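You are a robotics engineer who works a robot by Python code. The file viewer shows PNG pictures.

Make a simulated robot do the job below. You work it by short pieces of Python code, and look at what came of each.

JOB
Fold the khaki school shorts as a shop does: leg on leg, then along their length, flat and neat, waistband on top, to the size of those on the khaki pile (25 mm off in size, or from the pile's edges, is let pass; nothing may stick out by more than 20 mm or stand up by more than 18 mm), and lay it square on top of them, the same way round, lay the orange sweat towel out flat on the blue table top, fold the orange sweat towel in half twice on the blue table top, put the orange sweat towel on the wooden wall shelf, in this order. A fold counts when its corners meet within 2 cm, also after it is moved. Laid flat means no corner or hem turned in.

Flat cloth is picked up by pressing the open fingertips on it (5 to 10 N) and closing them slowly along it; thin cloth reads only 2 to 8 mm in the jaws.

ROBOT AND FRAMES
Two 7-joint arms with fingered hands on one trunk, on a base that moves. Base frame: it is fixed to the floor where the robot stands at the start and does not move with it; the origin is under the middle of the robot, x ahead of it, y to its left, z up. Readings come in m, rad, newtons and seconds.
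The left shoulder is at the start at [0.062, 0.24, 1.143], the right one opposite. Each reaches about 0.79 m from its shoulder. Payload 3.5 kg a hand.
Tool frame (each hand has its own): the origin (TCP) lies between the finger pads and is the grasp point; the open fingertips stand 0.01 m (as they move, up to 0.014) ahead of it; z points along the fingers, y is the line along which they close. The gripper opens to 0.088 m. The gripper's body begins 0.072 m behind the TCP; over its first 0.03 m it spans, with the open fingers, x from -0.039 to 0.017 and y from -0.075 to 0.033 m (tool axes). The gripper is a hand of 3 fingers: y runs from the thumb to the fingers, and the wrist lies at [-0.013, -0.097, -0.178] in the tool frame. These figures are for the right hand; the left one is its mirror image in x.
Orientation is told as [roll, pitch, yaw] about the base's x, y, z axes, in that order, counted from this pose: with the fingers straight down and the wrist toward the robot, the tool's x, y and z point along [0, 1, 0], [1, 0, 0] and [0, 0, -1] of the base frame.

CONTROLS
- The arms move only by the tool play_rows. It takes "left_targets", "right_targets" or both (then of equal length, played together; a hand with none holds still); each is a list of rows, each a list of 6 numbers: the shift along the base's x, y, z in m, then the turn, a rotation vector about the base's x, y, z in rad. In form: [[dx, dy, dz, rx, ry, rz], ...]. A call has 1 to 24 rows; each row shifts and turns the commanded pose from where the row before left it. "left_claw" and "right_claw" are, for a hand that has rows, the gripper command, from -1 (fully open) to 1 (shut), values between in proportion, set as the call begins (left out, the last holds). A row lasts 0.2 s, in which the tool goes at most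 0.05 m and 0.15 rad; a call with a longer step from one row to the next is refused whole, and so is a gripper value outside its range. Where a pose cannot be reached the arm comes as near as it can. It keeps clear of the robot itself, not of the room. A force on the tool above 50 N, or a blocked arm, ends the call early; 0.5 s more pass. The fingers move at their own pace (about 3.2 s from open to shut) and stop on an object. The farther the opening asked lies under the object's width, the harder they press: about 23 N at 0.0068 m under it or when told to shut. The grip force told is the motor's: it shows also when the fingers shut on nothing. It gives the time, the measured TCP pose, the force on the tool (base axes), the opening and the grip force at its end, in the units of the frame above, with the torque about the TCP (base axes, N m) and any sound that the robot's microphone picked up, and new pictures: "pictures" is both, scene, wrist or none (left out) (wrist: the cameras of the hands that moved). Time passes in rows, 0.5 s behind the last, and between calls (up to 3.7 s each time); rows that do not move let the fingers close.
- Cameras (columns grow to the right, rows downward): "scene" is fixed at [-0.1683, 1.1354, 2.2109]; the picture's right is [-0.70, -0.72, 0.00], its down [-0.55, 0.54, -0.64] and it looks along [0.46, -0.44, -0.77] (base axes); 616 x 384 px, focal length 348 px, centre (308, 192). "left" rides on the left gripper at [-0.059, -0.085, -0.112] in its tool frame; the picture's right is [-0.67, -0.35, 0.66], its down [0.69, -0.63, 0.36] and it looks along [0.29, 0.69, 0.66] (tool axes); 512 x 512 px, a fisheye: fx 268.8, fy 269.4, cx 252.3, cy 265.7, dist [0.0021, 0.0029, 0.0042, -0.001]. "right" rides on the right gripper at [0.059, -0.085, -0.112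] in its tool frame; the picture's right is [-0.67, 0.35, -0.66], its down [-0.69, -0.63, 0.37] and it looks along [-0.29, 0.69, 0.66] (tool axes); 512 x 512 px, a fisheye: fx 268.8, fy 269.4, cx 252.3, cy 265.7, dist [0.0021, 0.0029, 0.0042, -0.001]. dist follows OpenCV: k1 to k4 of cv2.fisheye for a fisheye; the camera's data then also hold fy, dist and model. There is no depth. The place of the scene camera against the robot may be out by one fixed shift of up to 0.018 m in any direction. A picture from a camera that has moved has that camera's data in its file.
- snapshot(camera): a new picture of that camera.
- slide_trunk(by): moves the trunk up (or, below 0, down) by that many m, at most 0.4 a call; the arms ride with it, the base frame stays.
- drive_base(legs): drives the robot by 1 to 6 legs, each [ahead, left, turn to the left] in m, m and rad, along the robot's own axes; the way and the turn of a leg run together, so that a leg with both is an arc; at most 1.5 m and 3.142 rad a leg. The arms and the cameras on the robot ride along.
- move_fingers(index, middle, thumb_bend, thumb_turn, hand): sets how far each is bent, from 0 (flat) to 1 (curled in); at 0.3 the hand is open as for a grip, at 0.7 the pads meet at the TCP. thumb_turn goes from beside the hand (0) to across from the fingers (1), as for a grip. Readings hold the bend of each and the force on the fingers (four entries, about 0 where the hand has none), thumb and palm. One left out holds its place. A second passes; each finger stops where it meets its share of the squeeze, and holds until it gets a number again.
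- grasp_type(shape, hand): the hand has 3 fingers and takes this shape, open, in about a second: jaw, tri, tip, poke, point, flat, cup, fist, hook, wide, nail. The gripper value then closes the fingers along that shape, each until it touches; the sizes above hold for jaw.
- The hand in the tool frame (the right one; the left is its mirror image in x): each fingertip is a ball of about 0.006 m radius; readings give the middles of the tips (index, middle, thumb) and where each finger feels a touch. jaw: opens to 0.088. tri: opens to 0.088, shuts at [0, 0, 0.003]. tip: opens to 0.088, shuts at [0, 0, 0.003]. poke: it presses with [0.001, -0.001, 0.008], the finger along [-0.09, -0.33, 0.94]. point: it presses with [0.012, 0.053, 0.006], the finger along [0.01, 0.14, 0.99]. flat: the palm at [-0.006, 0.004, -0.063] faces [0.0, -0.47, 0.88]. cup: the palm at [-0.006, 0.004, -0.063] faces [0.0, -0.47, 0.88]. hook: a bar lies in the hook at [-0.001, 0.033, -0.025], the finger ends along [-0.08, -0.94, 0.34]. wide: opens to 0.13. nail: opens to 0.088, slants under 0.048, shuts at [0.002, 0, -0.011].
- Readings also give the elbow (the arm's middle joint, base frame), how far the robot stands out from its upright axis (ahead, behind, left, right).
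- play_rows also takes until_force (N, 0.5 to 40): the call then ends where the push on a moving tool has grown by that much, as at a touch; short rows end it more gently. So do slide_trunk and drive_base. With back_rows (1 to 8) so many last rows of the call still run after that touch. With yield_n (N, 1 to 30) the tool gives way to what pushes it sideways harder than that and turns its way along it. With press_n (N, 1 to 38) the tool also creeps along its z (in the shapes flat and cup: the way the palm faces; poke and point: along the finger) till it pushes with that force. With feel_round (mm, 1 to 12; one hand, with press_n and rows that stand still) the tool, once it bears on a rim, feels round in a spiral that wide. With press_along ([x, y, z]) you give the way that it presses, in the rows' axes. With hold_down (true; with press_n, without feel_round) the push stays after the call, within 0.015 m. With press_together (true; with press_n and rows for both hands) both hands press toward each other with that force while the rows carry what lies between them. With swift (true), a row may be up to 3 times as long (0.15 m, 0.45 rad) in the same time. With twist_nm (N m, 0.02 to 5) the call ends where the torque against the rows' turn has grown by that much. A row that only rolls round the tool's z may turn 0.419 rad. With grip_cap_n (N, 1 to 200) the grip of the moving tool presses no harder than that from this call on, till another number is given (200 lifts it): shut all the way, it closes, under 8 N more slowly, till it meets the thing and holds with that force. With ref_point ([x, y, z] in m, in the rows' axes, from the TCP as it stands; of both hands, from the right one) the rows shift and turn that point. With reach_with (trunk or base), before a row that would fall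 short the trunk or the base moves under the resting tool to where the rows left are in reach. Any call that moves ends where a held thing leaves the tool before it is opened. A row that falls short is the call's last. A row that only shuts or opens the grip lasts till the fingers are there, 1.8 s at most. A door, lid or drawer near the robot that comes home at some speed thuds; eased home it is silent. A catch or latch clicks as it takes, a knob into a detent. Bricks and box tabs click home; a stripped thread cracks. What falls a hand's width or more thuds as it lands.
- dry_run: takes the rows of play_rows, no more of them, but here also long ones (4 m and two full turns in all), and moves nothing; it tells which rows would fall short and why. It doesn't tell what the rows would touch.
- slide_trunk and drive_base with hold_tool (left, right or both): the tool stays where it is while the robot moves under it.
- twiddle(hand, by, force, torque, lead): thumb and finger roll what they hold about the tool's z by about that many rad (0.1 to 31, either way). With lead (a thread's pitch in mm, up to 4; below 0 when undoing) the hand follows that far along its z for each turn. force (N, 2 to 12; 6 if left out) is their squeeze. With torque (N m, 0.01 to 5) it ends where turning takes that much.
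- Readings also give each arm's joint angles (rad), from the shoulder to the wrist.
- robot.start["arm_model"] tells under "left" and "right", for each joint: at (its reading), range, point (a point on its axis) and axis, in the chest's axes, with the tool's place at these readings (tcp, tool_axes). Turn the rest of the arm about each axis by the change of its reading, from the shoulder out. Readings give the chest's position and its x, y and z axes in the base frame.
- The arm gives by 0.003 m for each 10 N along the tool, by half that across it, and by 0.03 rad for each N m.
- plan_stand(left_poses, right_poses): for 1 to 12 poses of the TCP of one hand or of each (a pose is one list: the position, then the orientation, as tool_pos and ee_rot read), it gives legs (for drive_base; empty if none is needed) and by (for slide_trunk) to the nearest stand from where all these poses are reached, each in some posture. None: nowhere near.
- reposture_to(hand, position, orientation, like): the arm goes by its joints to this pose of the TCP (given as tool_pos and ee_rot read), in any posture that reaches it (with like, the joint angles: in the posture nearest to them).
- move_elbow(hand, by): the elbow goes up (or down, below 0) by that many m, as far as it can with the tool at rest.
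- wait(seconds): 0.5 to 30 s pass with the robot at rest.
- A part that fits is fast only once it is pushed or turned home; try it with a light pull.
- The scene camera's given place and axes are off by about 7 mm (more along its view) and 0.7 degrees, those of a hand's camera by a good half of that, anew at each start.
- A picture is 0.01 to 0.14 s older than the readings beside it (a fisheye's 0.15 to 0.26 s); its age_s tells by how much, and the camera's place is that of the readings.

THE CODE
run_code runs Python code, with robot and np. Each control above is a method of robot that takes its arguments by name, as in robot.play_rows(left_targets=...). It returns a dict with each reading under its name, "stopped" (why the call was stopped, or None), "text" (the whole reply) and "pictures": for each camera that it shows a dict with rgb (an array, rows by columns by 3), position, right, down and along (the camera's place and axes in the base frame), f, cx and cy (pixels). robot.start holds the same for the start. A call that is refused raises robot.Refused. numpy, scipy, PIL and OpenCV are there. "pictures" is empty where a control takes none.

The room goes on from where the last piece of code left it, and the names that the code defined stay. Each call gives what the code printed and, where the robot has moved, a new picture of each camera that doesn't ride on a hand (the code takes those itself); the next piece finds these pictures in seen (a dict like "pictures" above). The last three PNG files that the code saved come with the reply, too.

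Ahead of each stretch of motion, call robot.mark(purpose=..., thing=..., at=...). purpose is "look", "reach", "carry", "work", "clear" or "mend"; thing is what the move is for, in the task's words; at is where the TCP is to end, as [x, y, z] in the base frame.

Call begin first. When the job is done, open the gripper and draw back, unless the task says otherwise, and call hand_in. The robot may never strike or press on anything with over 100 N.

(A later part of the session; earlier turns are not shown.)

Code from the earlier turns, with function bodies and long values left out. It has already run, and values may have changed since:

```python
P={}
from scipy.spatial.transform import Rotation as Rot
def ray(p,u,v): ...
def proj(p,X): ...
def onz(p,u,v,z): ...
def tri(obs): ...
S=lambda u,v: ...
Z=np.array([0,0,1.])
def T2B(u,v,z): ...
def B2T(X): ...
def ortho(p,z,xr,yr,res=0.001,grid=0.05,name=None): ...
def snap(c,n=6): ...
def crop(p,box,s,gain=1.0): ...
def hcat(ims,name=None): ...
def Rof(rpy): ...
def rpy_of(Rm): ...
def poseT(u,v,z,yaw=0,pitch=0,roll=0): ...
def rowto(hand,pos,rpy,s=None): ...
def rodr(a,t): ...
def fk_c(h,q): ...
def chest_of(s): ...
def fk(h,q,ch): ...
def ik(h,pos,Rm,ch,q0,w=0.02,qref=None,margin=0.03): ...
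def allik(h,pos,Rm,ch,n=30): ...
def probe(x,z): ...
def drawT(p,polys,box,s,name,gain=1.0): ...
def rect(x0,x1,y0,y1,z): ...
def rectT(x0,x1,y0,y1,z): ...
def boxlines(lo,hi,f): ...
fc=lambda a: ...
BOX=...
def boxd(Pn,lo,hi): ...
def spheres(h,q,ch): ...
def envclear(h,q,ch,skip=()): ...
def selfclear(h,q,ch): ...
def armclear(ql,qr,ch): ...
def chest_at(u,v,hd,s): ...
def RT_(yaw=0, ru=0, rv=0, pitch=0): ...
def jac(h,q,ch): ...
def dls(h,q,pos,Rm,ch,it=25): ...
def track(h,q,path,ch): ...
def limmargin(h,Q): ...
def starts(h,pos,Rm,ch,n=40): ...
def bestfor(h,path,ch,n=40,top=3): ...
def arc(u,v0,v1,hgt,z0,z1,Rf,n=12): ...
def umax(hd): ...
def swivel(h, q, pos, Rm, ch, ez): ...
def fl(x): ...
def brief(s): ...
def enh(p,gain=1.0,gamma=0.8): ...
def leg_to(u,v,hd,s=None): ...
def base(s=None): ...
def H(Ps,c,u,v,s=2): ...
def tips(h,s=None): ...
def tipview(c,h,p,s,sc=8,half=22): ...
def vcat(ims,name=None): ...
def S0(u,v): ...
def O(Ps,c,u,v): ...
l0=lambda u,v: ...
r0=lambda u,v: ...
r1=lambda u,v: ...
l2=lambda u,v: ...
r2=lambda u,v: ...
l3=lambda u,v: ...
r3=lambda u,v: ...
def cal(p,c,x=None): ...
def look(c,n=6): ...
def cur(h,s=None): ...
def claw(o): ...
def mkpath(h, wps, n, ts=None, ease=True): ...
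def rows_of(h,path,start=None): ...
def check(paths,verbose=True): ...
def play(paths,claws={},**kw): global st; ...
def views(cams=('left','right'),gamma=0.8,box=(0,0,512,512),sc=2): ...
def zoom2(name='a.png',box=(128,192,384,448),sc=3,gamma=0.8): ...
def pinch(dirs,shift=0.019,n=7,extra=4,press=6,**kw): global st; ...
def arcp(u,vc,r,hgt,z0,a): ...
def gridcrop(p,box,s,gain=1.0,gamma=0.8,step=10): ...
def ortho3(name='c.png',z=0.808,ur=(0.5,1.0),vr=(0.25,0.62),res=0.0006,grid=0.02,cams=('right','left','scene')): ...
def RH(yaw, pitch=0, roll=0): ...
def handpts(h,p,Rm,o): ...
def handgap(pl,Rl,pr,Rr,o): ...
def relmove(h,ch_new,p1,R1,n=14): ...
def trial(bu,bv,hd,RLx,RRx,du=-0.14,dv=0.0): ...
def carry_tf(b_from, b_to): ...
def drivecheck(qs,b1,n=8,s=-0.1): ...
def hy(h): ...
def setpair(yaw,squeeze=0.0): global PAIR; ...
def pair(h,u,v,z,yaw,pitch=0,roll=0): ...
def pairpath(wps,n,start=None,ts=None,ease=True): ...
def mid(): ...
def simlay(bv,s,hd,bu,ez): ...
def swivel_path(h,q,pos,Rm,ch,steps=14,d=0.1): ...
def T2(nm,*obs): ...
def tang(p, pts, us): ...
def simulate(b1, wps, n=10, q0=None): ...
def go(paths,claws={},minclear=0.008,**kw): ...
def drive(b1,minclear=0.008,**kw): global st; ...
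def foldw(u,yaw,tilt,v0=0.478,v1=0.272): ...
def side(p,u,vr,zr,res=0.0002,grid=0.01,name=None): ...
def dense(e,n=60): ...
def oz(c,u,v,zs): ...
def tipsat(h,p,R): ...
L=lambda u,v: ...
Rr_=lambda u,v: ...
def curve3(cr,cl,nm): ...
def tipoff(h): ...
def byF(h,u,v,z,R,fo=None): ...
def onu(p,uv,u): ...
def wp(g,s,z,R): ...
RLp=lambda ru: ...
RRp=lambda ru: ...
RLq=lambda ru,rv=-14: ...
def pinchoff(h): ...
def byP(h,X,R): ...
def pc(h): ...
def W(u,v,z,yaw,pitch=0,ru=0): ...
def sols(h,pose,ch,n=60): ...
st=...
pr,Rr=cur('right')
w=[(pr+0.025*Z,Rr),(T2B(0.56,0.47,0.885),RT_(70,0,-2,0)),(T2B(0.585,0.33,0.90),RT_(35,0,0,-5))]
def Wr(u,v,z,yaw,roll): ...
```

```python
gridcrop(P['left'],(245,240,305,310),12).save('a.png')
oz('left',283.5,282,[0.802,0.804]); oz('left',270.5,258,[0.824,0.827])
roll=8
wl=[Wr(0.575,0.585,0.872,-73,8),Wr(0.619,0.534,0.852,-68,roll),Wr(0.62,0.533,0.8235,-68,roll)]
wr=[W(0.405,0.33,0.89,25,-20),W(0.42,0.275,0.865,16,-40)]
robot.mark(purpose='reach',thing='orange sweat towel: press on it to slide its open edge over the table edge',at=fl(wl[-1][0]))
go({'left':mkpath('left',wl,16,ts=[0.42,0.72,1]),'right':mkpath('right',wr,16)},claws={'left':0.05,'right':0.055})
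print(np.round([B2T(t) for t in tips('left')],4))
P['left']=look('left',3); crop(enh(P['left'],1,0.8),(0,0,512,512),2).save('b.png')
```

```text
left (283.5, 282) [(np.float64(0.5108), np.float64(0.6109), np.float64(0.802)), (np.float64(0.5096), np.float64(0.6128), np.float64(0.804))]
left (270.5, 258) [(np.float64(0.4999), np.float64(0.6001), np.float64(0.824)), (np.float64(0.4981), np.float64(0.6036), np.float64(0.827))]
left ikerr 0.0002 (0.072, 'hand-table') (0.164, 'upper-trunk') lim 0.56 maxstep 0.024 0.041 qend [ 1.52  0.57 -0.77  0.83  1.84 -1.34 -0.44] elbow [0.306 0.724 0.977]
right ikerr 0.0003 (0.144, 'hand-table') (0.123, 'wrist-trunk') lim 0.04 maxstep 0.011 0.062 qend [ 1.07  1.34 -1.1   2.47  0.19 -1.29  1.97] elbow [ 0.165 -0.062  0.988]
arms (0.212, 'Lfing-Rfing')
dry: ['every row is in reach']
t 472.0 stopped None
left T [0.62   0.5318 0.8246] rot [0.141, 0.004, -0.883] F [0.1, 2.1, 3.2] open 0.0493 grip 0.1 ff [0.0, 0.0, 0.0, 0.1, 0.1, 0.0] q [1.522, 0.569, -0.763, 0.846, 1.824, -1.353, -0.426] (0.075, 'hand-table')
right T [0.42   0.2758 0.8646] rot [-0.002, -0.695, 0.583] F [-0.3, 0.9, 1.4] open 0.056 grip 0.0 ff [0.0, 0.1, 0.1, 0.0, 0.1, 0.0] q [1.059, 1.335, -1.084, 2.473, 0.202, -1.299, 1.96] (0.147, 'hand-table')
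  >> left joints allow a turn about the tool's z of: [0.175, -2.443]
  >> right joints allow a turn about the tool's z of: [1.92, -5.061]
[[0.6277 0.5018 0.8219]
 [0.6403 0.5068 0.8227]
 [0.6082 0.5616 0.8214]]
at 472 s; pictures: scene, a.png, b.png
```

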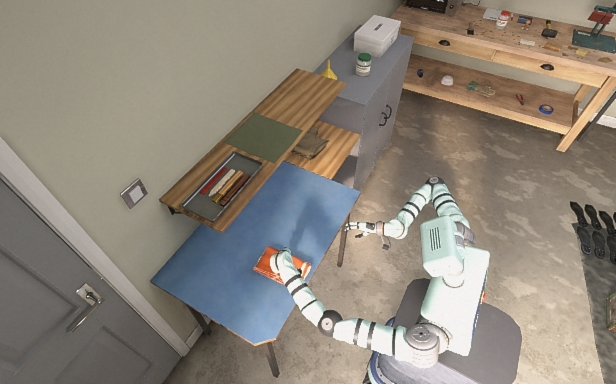

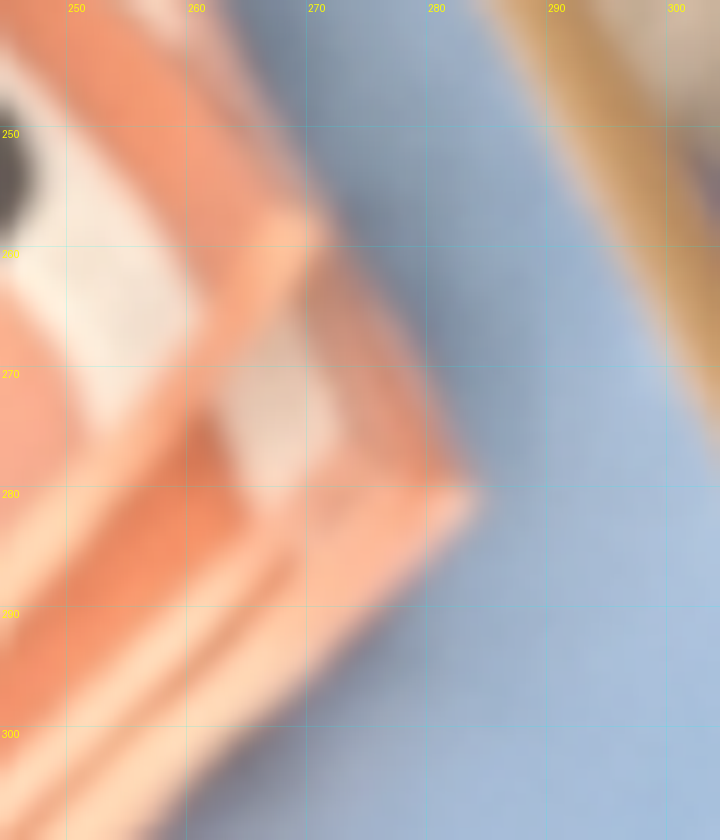

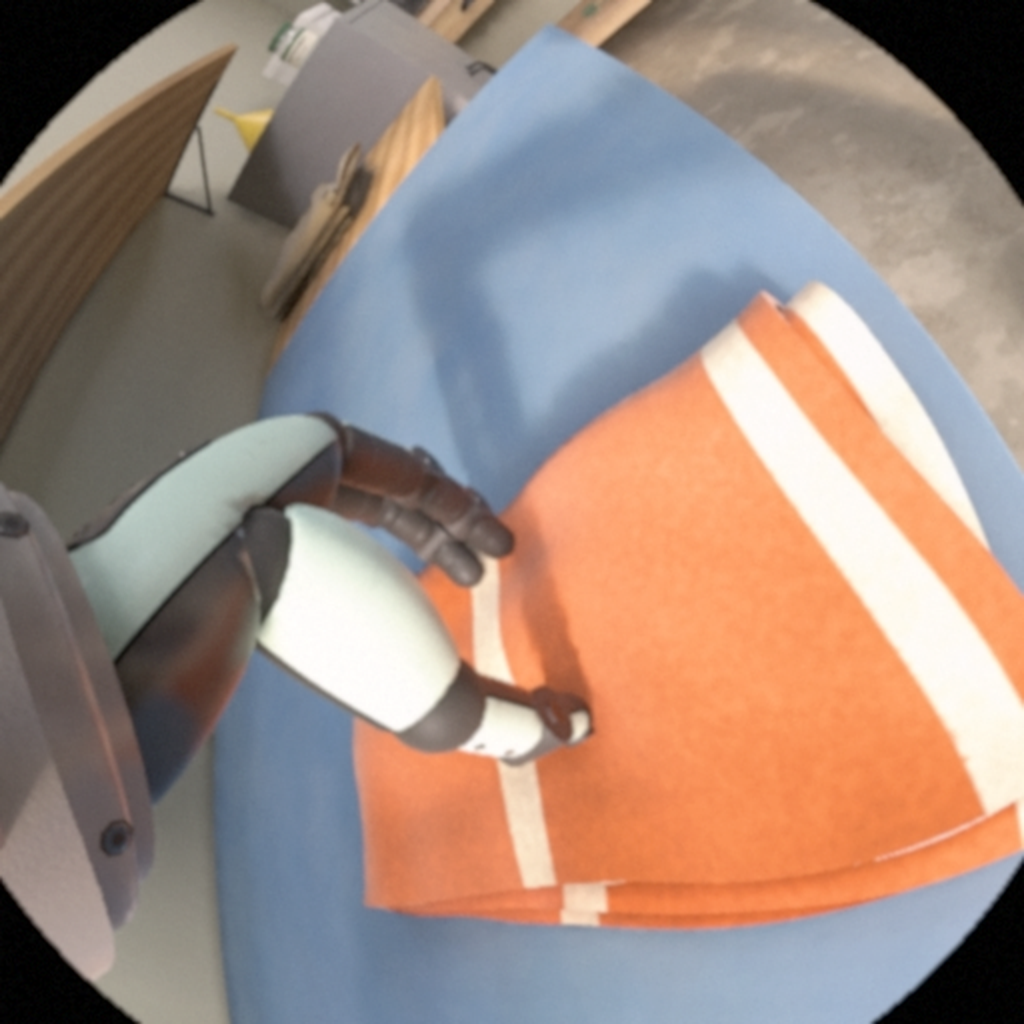

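```python
brief(st)
views()
ortho3('c.png',z=0.815,ur=(0.42,0.80),vr=(0.28,0.70),res=0.0007,grid=0.02)
print(BOX)
```

```text
t 472.0 stopped None
left T [0.62   0.5318 0.8246] rot [0.141, 0.004, -0.883] F [0.1, 2.1, 3.2] open 0.0493 grip 0.1 ff [0.0, 0.0, 0.0, 0.1, 0.1, 0.0] q [1.522, 0.569, -0.763, 0.846, 1.824, -1.353, -0.426] (0.075, 'hand-table')
right T [0.42   0.2758 0.8646] rot [-0.002, -0.695, 0.583] F [-0.3, 0.9, 1.4] open 0.056 grip 0.0 ff [0.0, 0.1, 0.1, 0.0, 0.1, 0.0] q [1.059, 1.335, -1.084, 2.473, 0.202, -1.299, 1.96] (0.147, 'hand-table')
  >> left joints allow a turn about the tool's z of: [0.175, -2.443]
  >> right joints allow a turn about the tool's z of: [1.92, -5.061]
{'table': ([0.492, -0.02, 0.775], [1.1, 0.885, 0.8]), 'board': ([0.667, -0.44, 0.775], [1.1, -0.02, 0.8]), 'shelf': ([0.787, -0.412, 1.11], [1.1, 0.67, 1.135]), 'tray': ([0.84, 0.31, 1.14], [1.01, 0.66, 1.18]), 'wall': ([1.1, -3, 0], [1.5, 3, 3]), 'cab': ([0.685, -1.5, 0], [1.1, -0.462, 0.995]), 'brR': ([0.95, -0.4, 1.06], [1.1, -0.375, 1.11]), 'brL': ([0.95, 0.625, 1.06], [1.1, 0.65, 1.11]), 'brR2': ([1.02, -0.4, 1.0], [1.1, -0.375, 1.11]), 'brL2': ([1.02, 0.625, 1.0], [1.1, 0.65, 1.11]), 'pile': ([0.8, -0.32, 0.79], [1.06, -0.09, 0.826])}
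at 472 s; pictures: a.png, b.png, c.png
```

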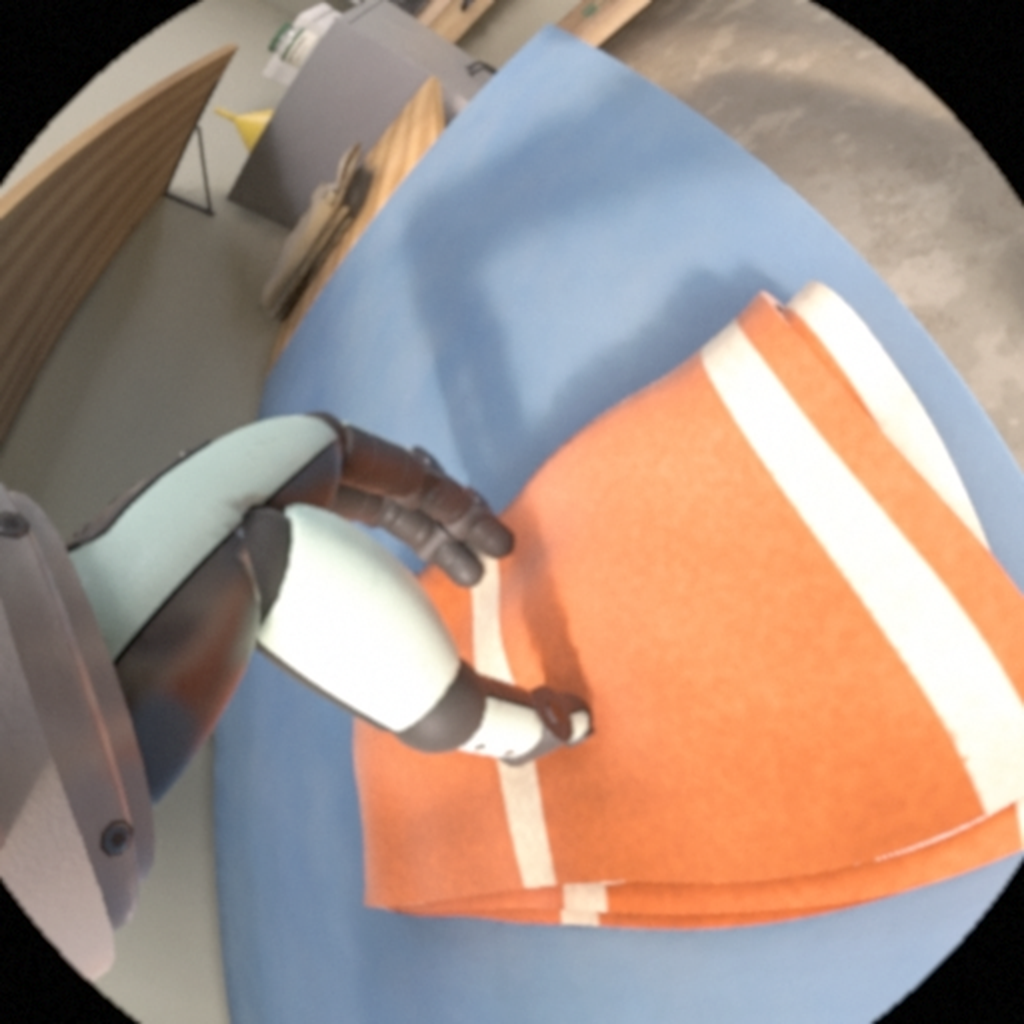

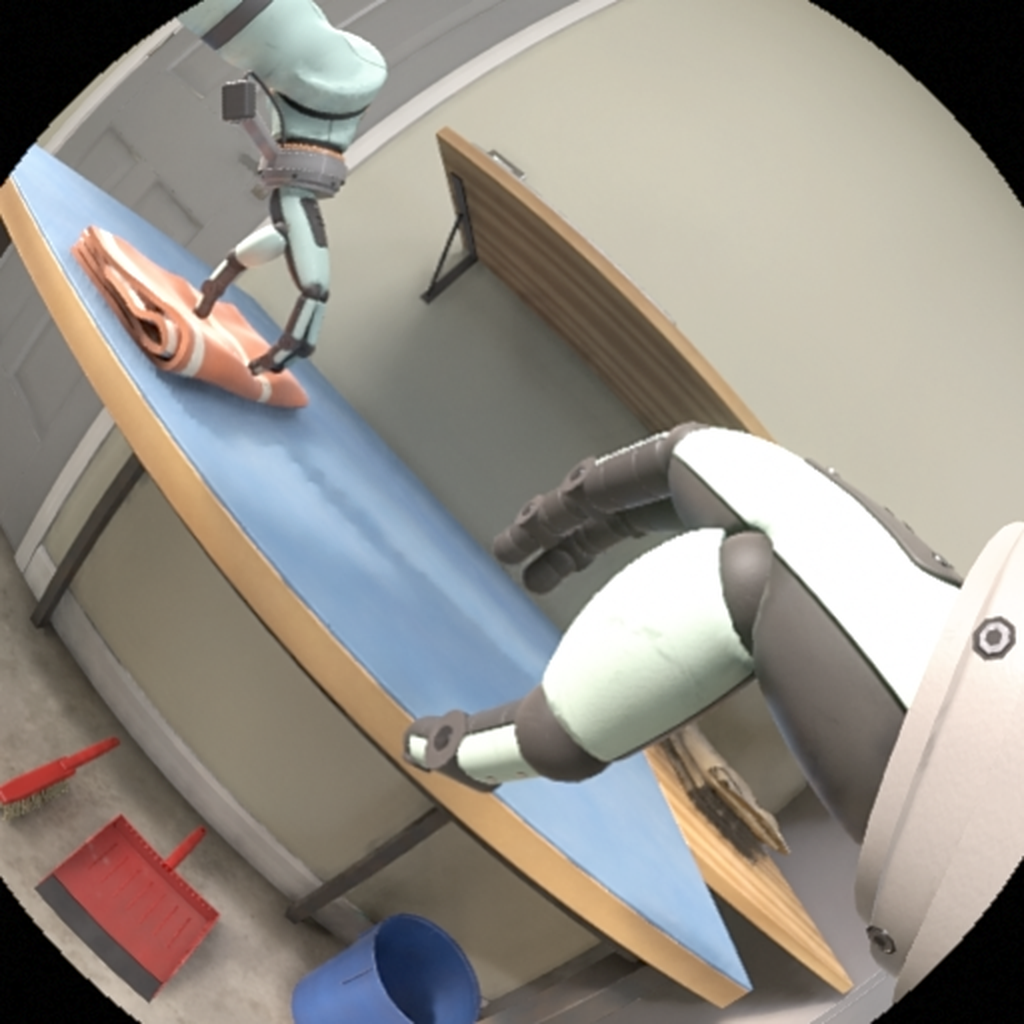

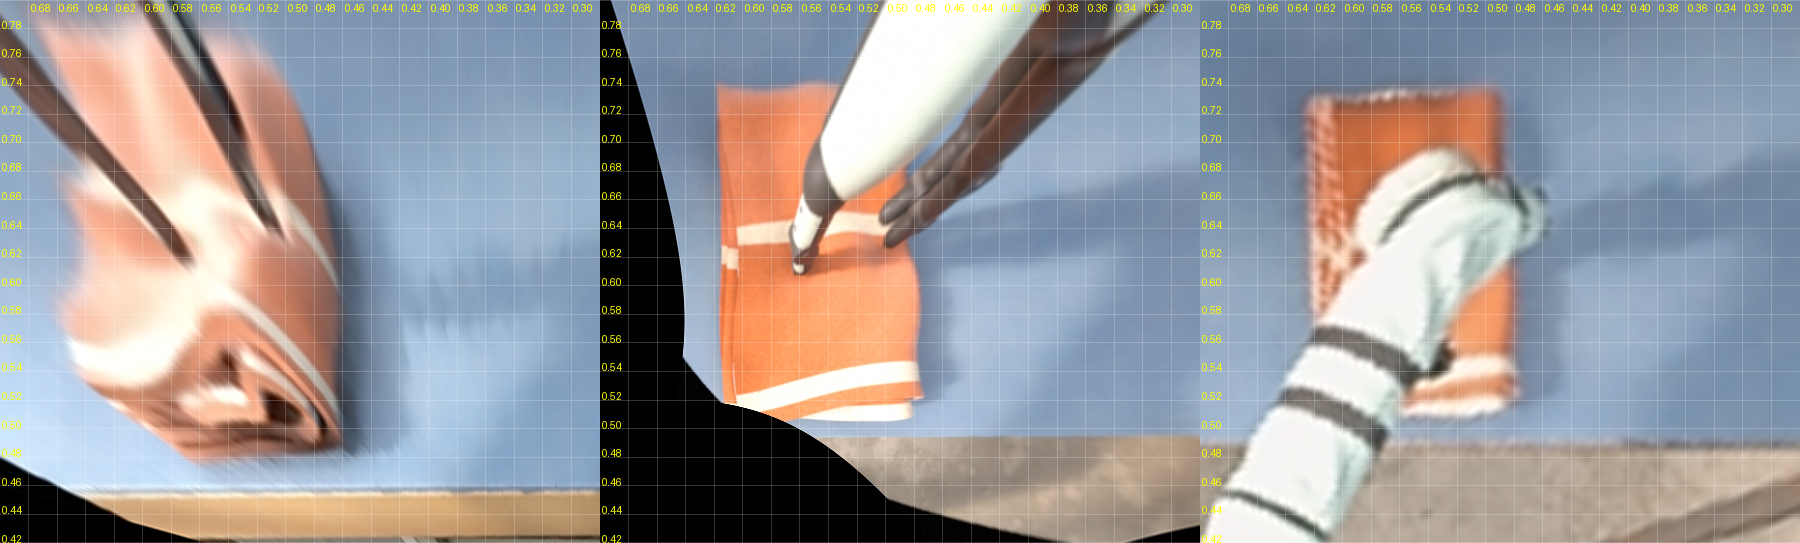

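```python
print(np.round([B2T(t) for t in tips('left')],4))
print({k:st[k] for k in st if 'touch' in k})
wps=[Wr(0.622,0.527,0.8230,-64,8),Wr(0.628,0.50,0.8230,-43,8),Wr(0.627,0.46,0.8230,-18,8),Wr(0.608,0.436,0.8230,7,8),Wr(0.592,0.428,0.8230,17,8)]
pa={'left':mkpath('left',wps,22)}
robot.mark(purpose='carry',thing='orange sweat towel',at=fl(wps[-1][0]))
if go(pa):
    print(np.round([B2T(t) for t in tips('left')],4))
    views()
    ortho3('c.png',z=0.815,ur=(0.42,0.80),vr=(0.26,0.68),res=0.0007,grid=0.02)
```

```text
[[0.6277 0.5018 0.8219]
 [0.6403 0.5068 0.8227]
 [0.6082 0.5616 0.8214]]
{}
left ikerr 0.0004 (0.071, 'hand-table') (0.12, 'upper-trunk') lim 0.62 maxstep 0.008 0.089 qend [ 1.72  0.21 -1.09  0.82  1.22 -1.8   1.75] elbow [0.308 0.599 0.999]
arms (0.08, 'Lwrist-Rfing')
dry: ['every row is in reach']
t 476.8 stopped None
left T [0.5928 0.4269 0.8235] rot [0.143, -0.003, 0.595] F [0.3, 1.0, 4.1] open 0.0377 grip 0.4 ff [0.1, 0.0, 0.1, 0.0, 0.0, 0.0] q [1.726, 0.211, -1.077, 0.822, 1.216, -1.817, 1.751] (0.074, 'hand-table')
right T [0.4199 0.2751 0.8647] rot [-0.002, -0.695, 0.583] F [0.2, 1.0, 1.5] open 0.056 grip 0.0 ff [0.0, 0.0, 0.0, 0.0, 0.0, 0.0] q [1.061, 1.337, -1.082, 2.475, 0.204, -1.3, 1.96] (0.147, 'hand-table')
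  >> left joints allow a turn about the tool's z of: [1.396, -0.349]
[[0.6164 0.4291 0.8196]
 [0.6141 0.4435 0.8222]
 [0.5691 0.421  0.8215]]
at 477 s; pictures: scene, a.png, b.png, c.png
```

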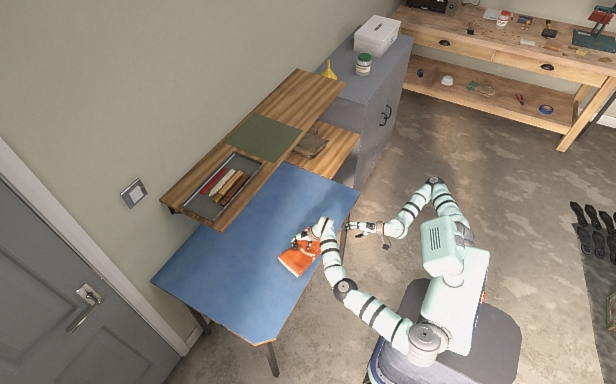

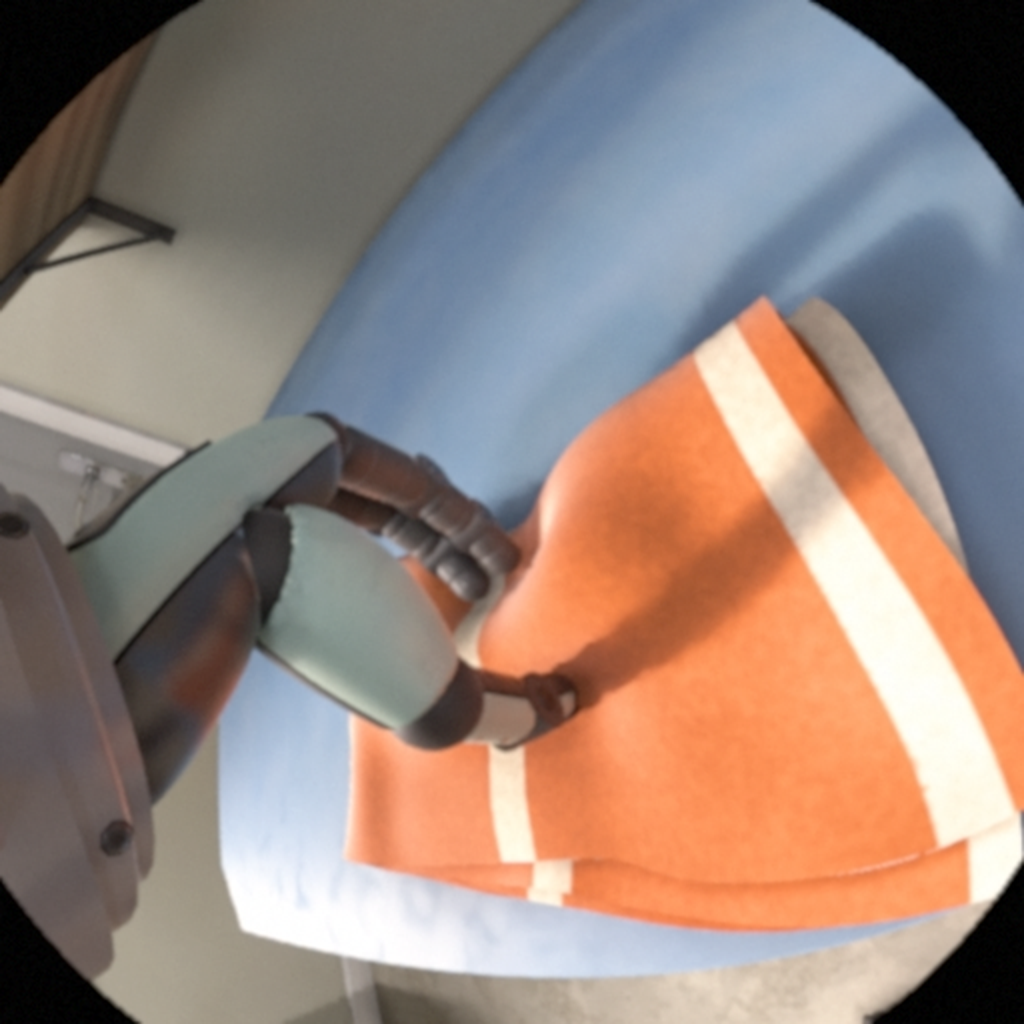

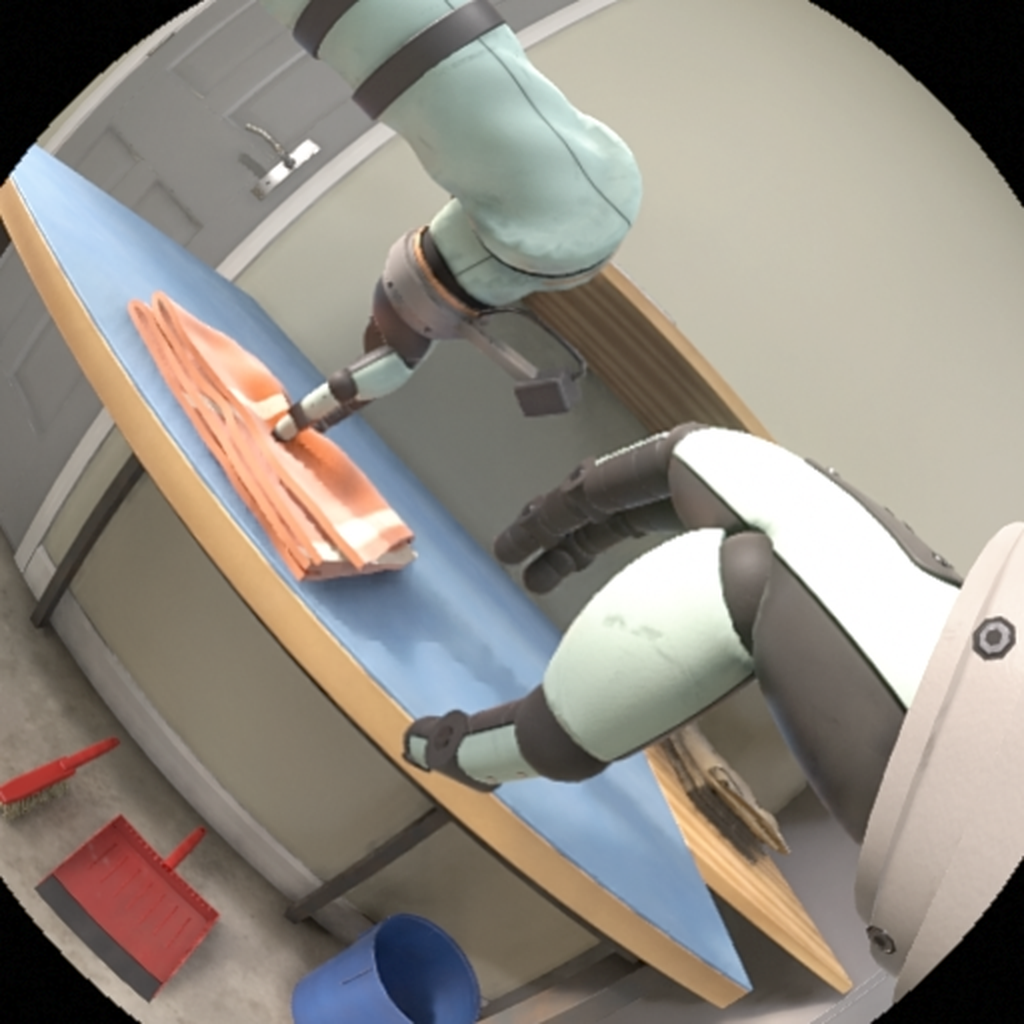

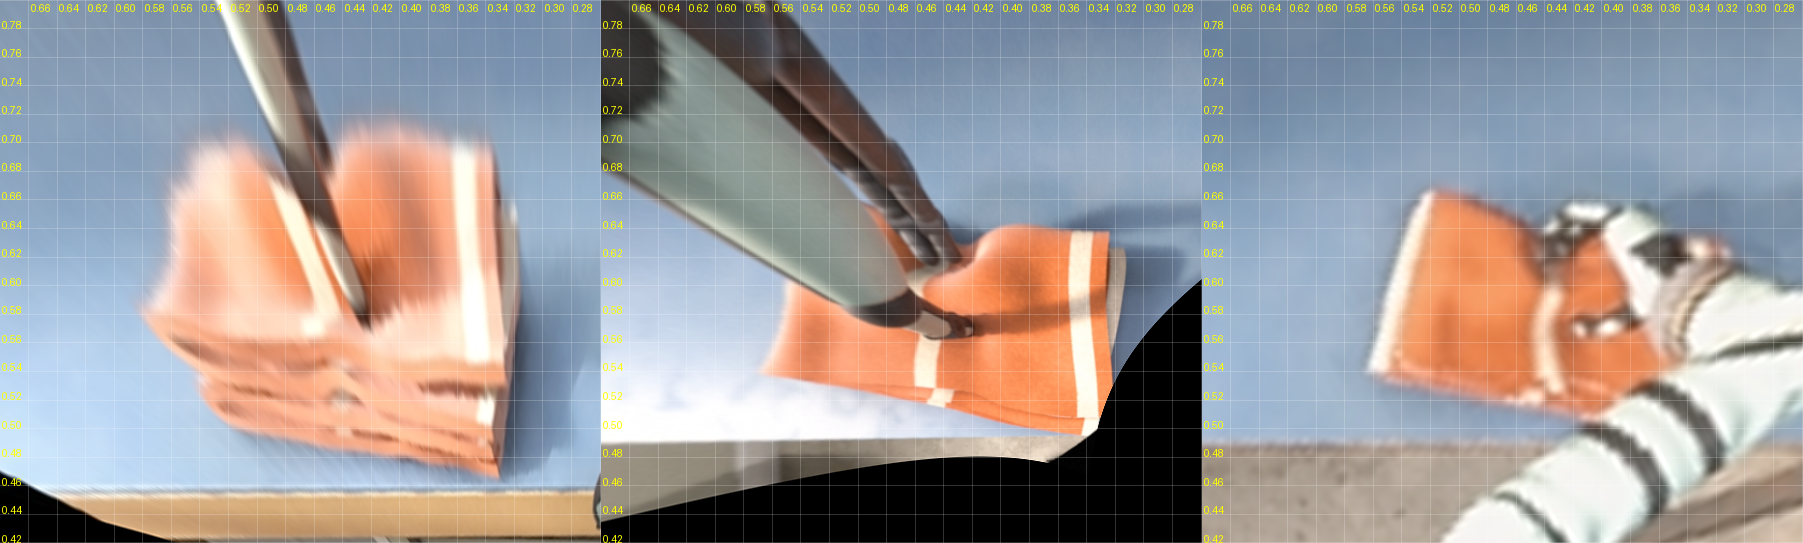

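```python
P['right']=look('right',8); P['left']=look('left',8)
gridcrop(P['right'],(50,130,220,300),7).save('a.png')
gridcrop(P['left'],(160,130,512,480),3,step=20).save('b.png')
gridcrop(look('scene',8),(265,215,345,295),12).save('c.png')
```

```text
at 477 s; pictures: a.png, b.png, c.png
```

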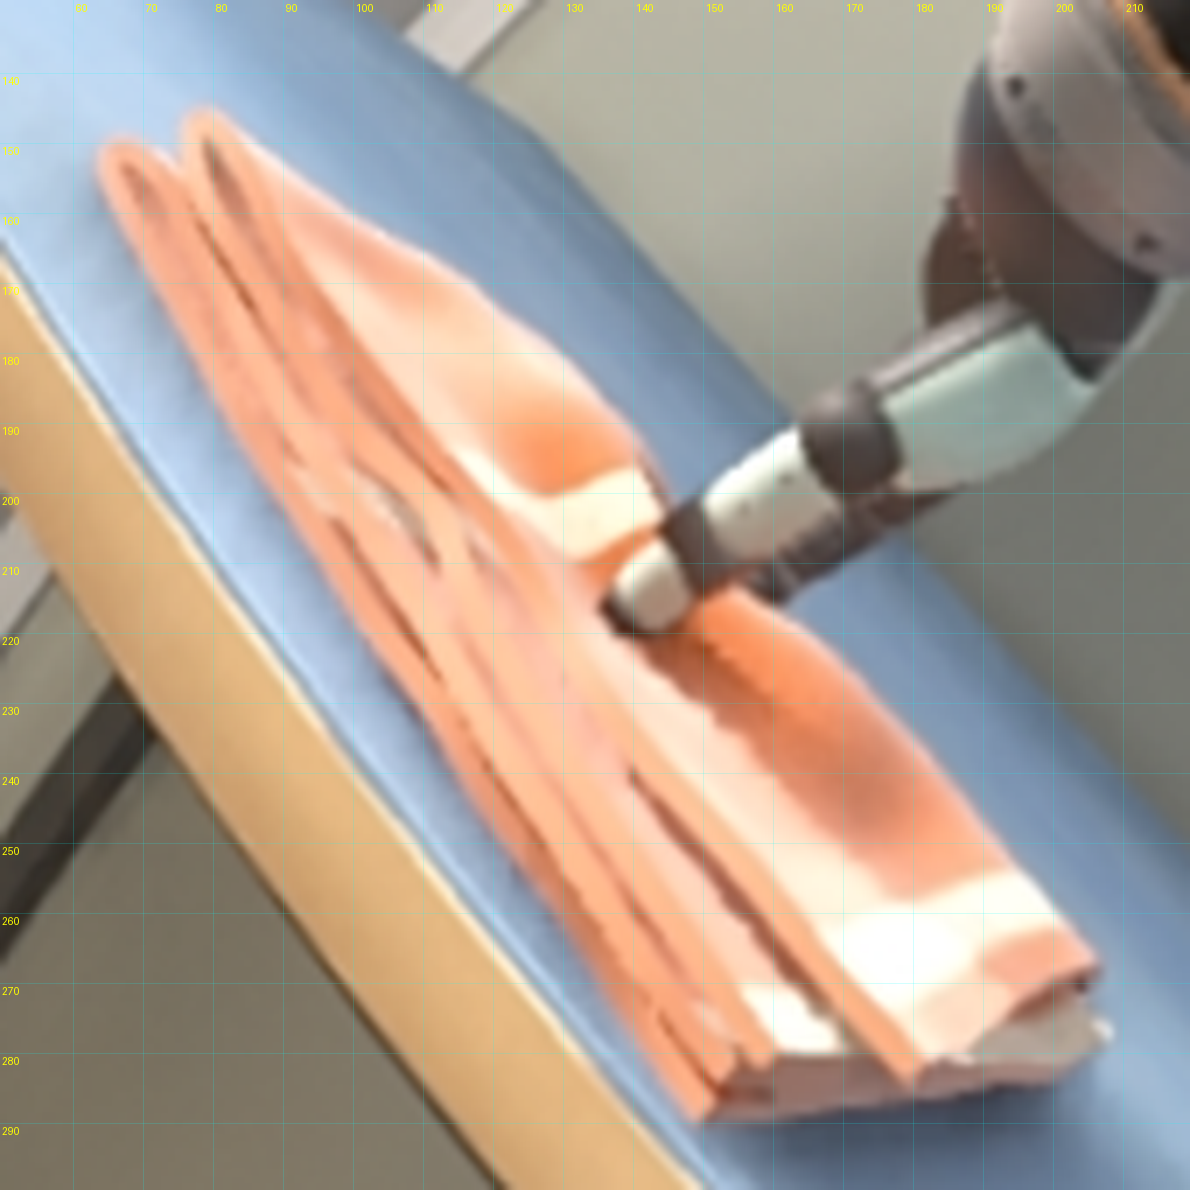

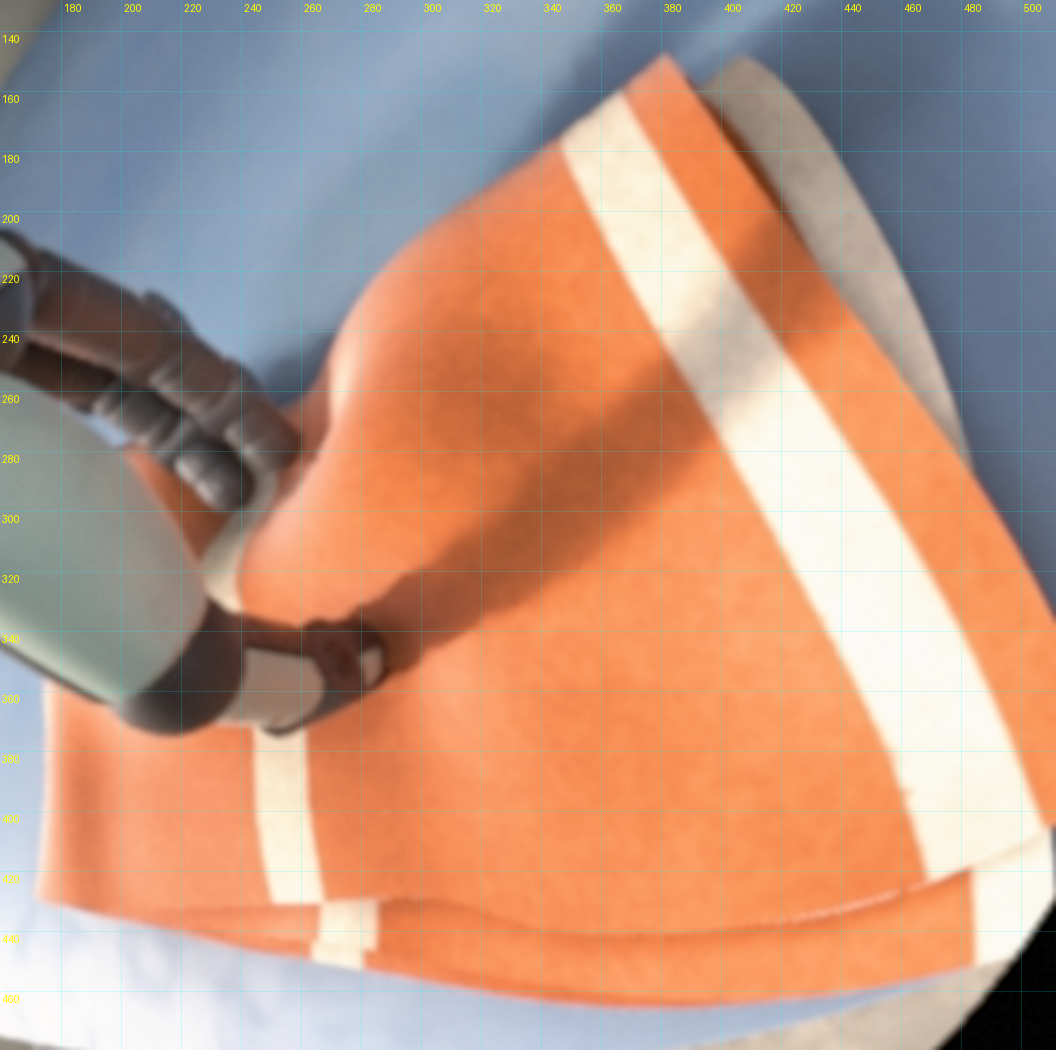

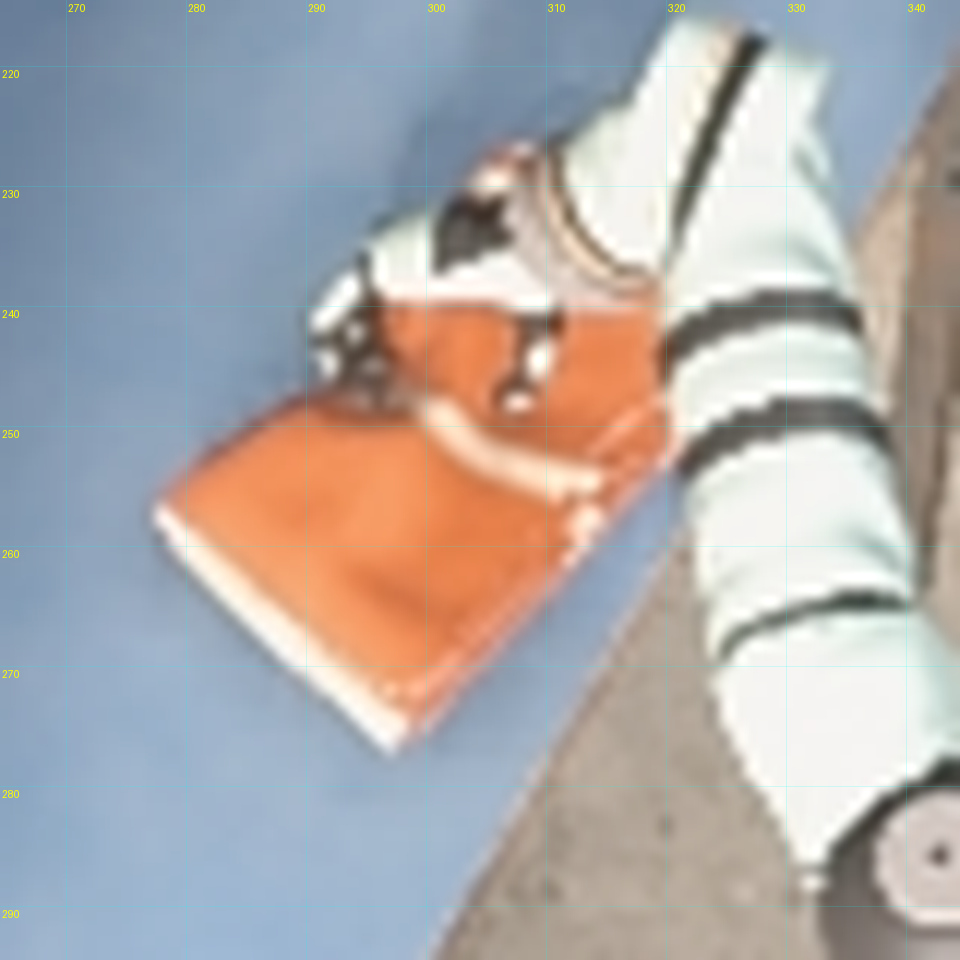

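```python
wps=[Wr(0.578,0.427,0.8245,22,8),Wr(0.556,0.427,0.8255,26,8),Wr(0.541,0.427,0.8260,27,8)]
pa={'left':mkpath('left',wps,11)}
robot.mark(purpose='carry',thing='orange sweat towel',at=fl(wps[-1][0]))
if go(pa,{'left':0.060}):
    print(np.round([B2T(t) for t in tips('left')],4))
    views()
    ortho3('c.png',z=0.815,ur=(0.40,0.70),vr=(0.26,0.62),res=0.0006,grid=0.02)
```

```text
left ikerr 0.0003 (0.072, 'hand-table') (0.12, 'upper-trunk') lim 0.61 maxstep 0.006 0.026 qend [ 1.66  0.25 -1.04  1.08  1.39 -2.21  2.21] elbow [0.309 0.615 0.983]
arms (0.049, 'Lcam-Rfing')
dry: ['every row is in reach']
t 479.4 stopped None
left T [0.5408 0.4274 0.8253] rot [0.138, 0.002, 0.775] F [0.5, 0.2, 1.9] open 0.0429 grip 0.7 ff [0.0, 0.0, 0.0, 0.0, 0.1, 0.1] q [1.676, 0.262, -1.075, 1.089, 1.417, -2.204, 2.232] (0.076, 'hand-table')
right T [0.4197 0.2748 0.8651] rot [-0.002, -0.695, 0.583] F [0.5, 2.1, 1.6] open 0.056 grip 0.1 ff [0.0, 0.0, 0.0, 0.1, 0.1, 0.0] q [1.061, 1.339, -1.082, 2.475, 0.204, -1.3, 1.96] (0.147, 'hand-table')
  >> left joints allow a turn about the tool's z of: [2.094, -0.524]
[[0.5674 0.4361 0.822 ]
 [0.5623 0.4478 0.8236]
 [0.5185 0.4162 0.8232]]
at 479 s; pictures: scene, a.png, b.png, c.png
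```

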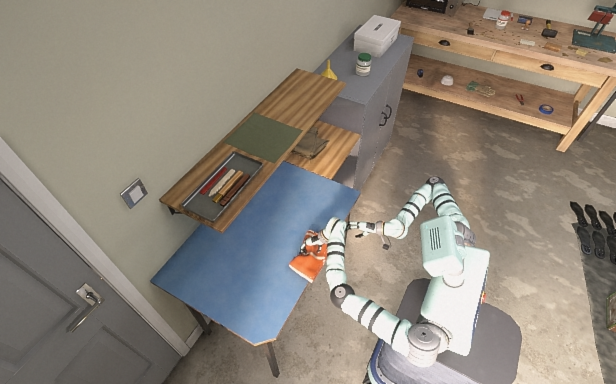

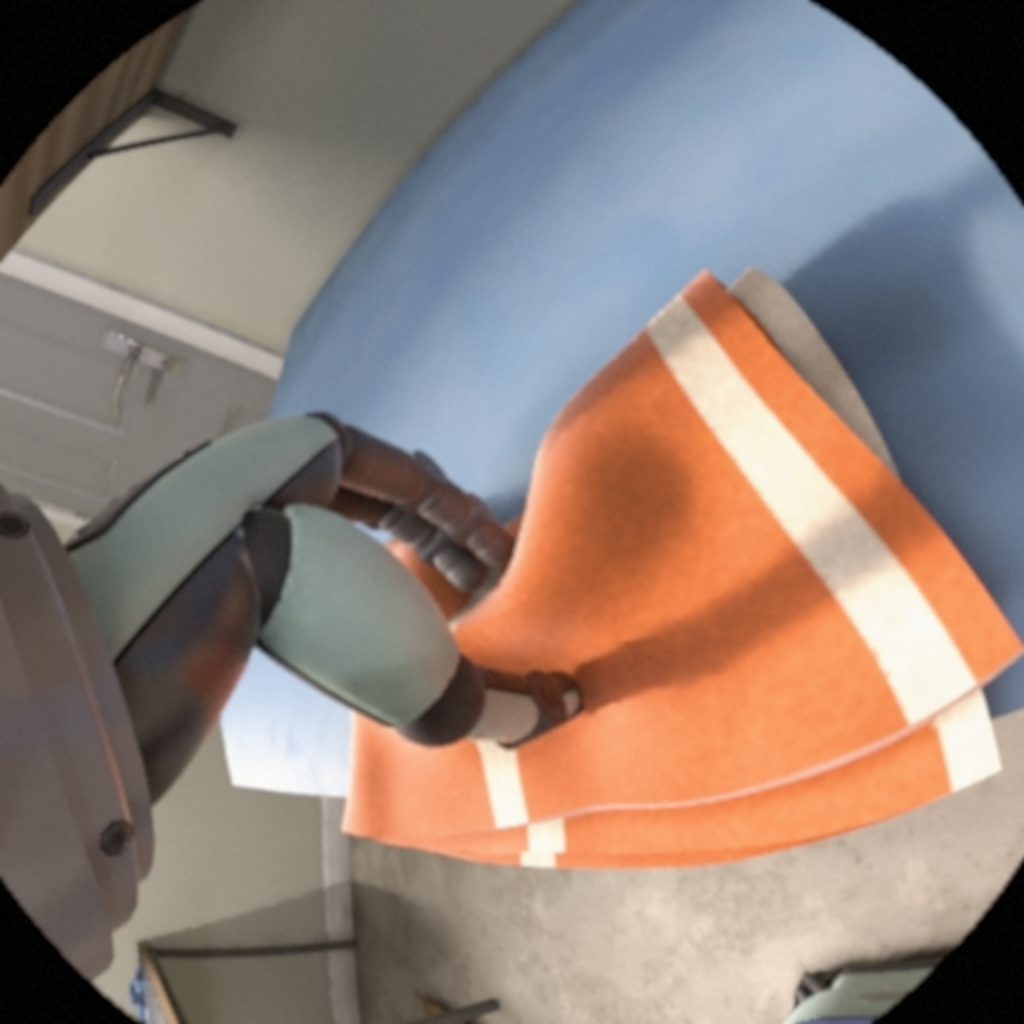

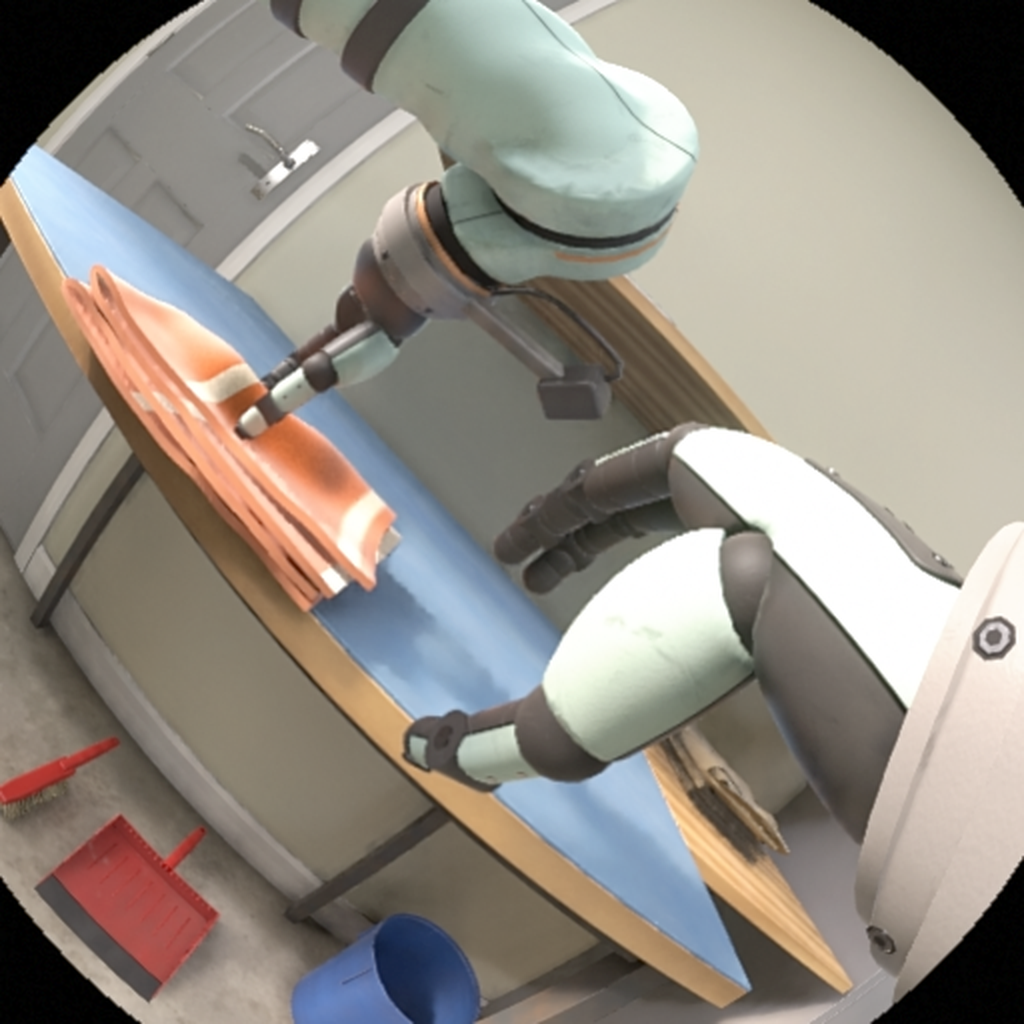

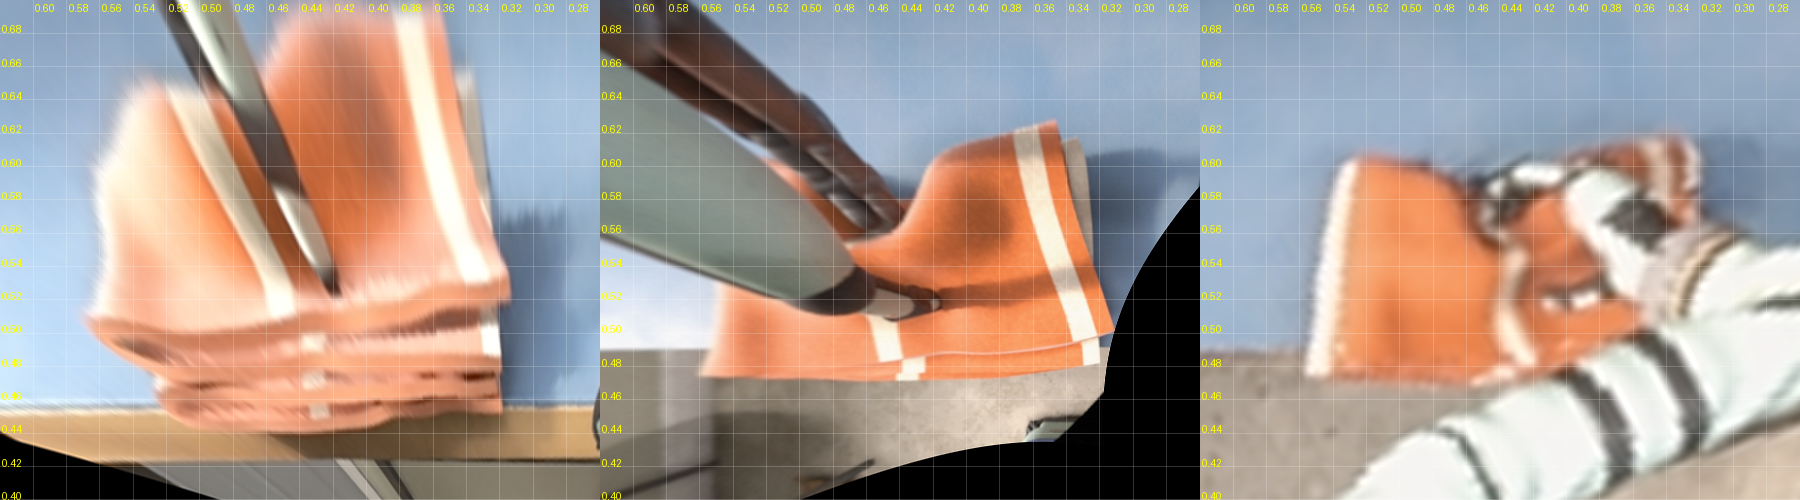

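```python
s=robot.snapshot(camera='right'); print(s['text'][:1500])
P['right']=look('right',8); P['left']=look('left',8)
gridcrop(P['right'],(20,120,220,320),6).save('a.png')
gridcrop(P['left'],(160,120,512,460),3,step=20).save('b.png')
gridcrop(look('scene',8),(275,215,355,295),12).save('c.png')
```

```text
taken
at 479 s; pictures: a.png, b.png, c.png
```

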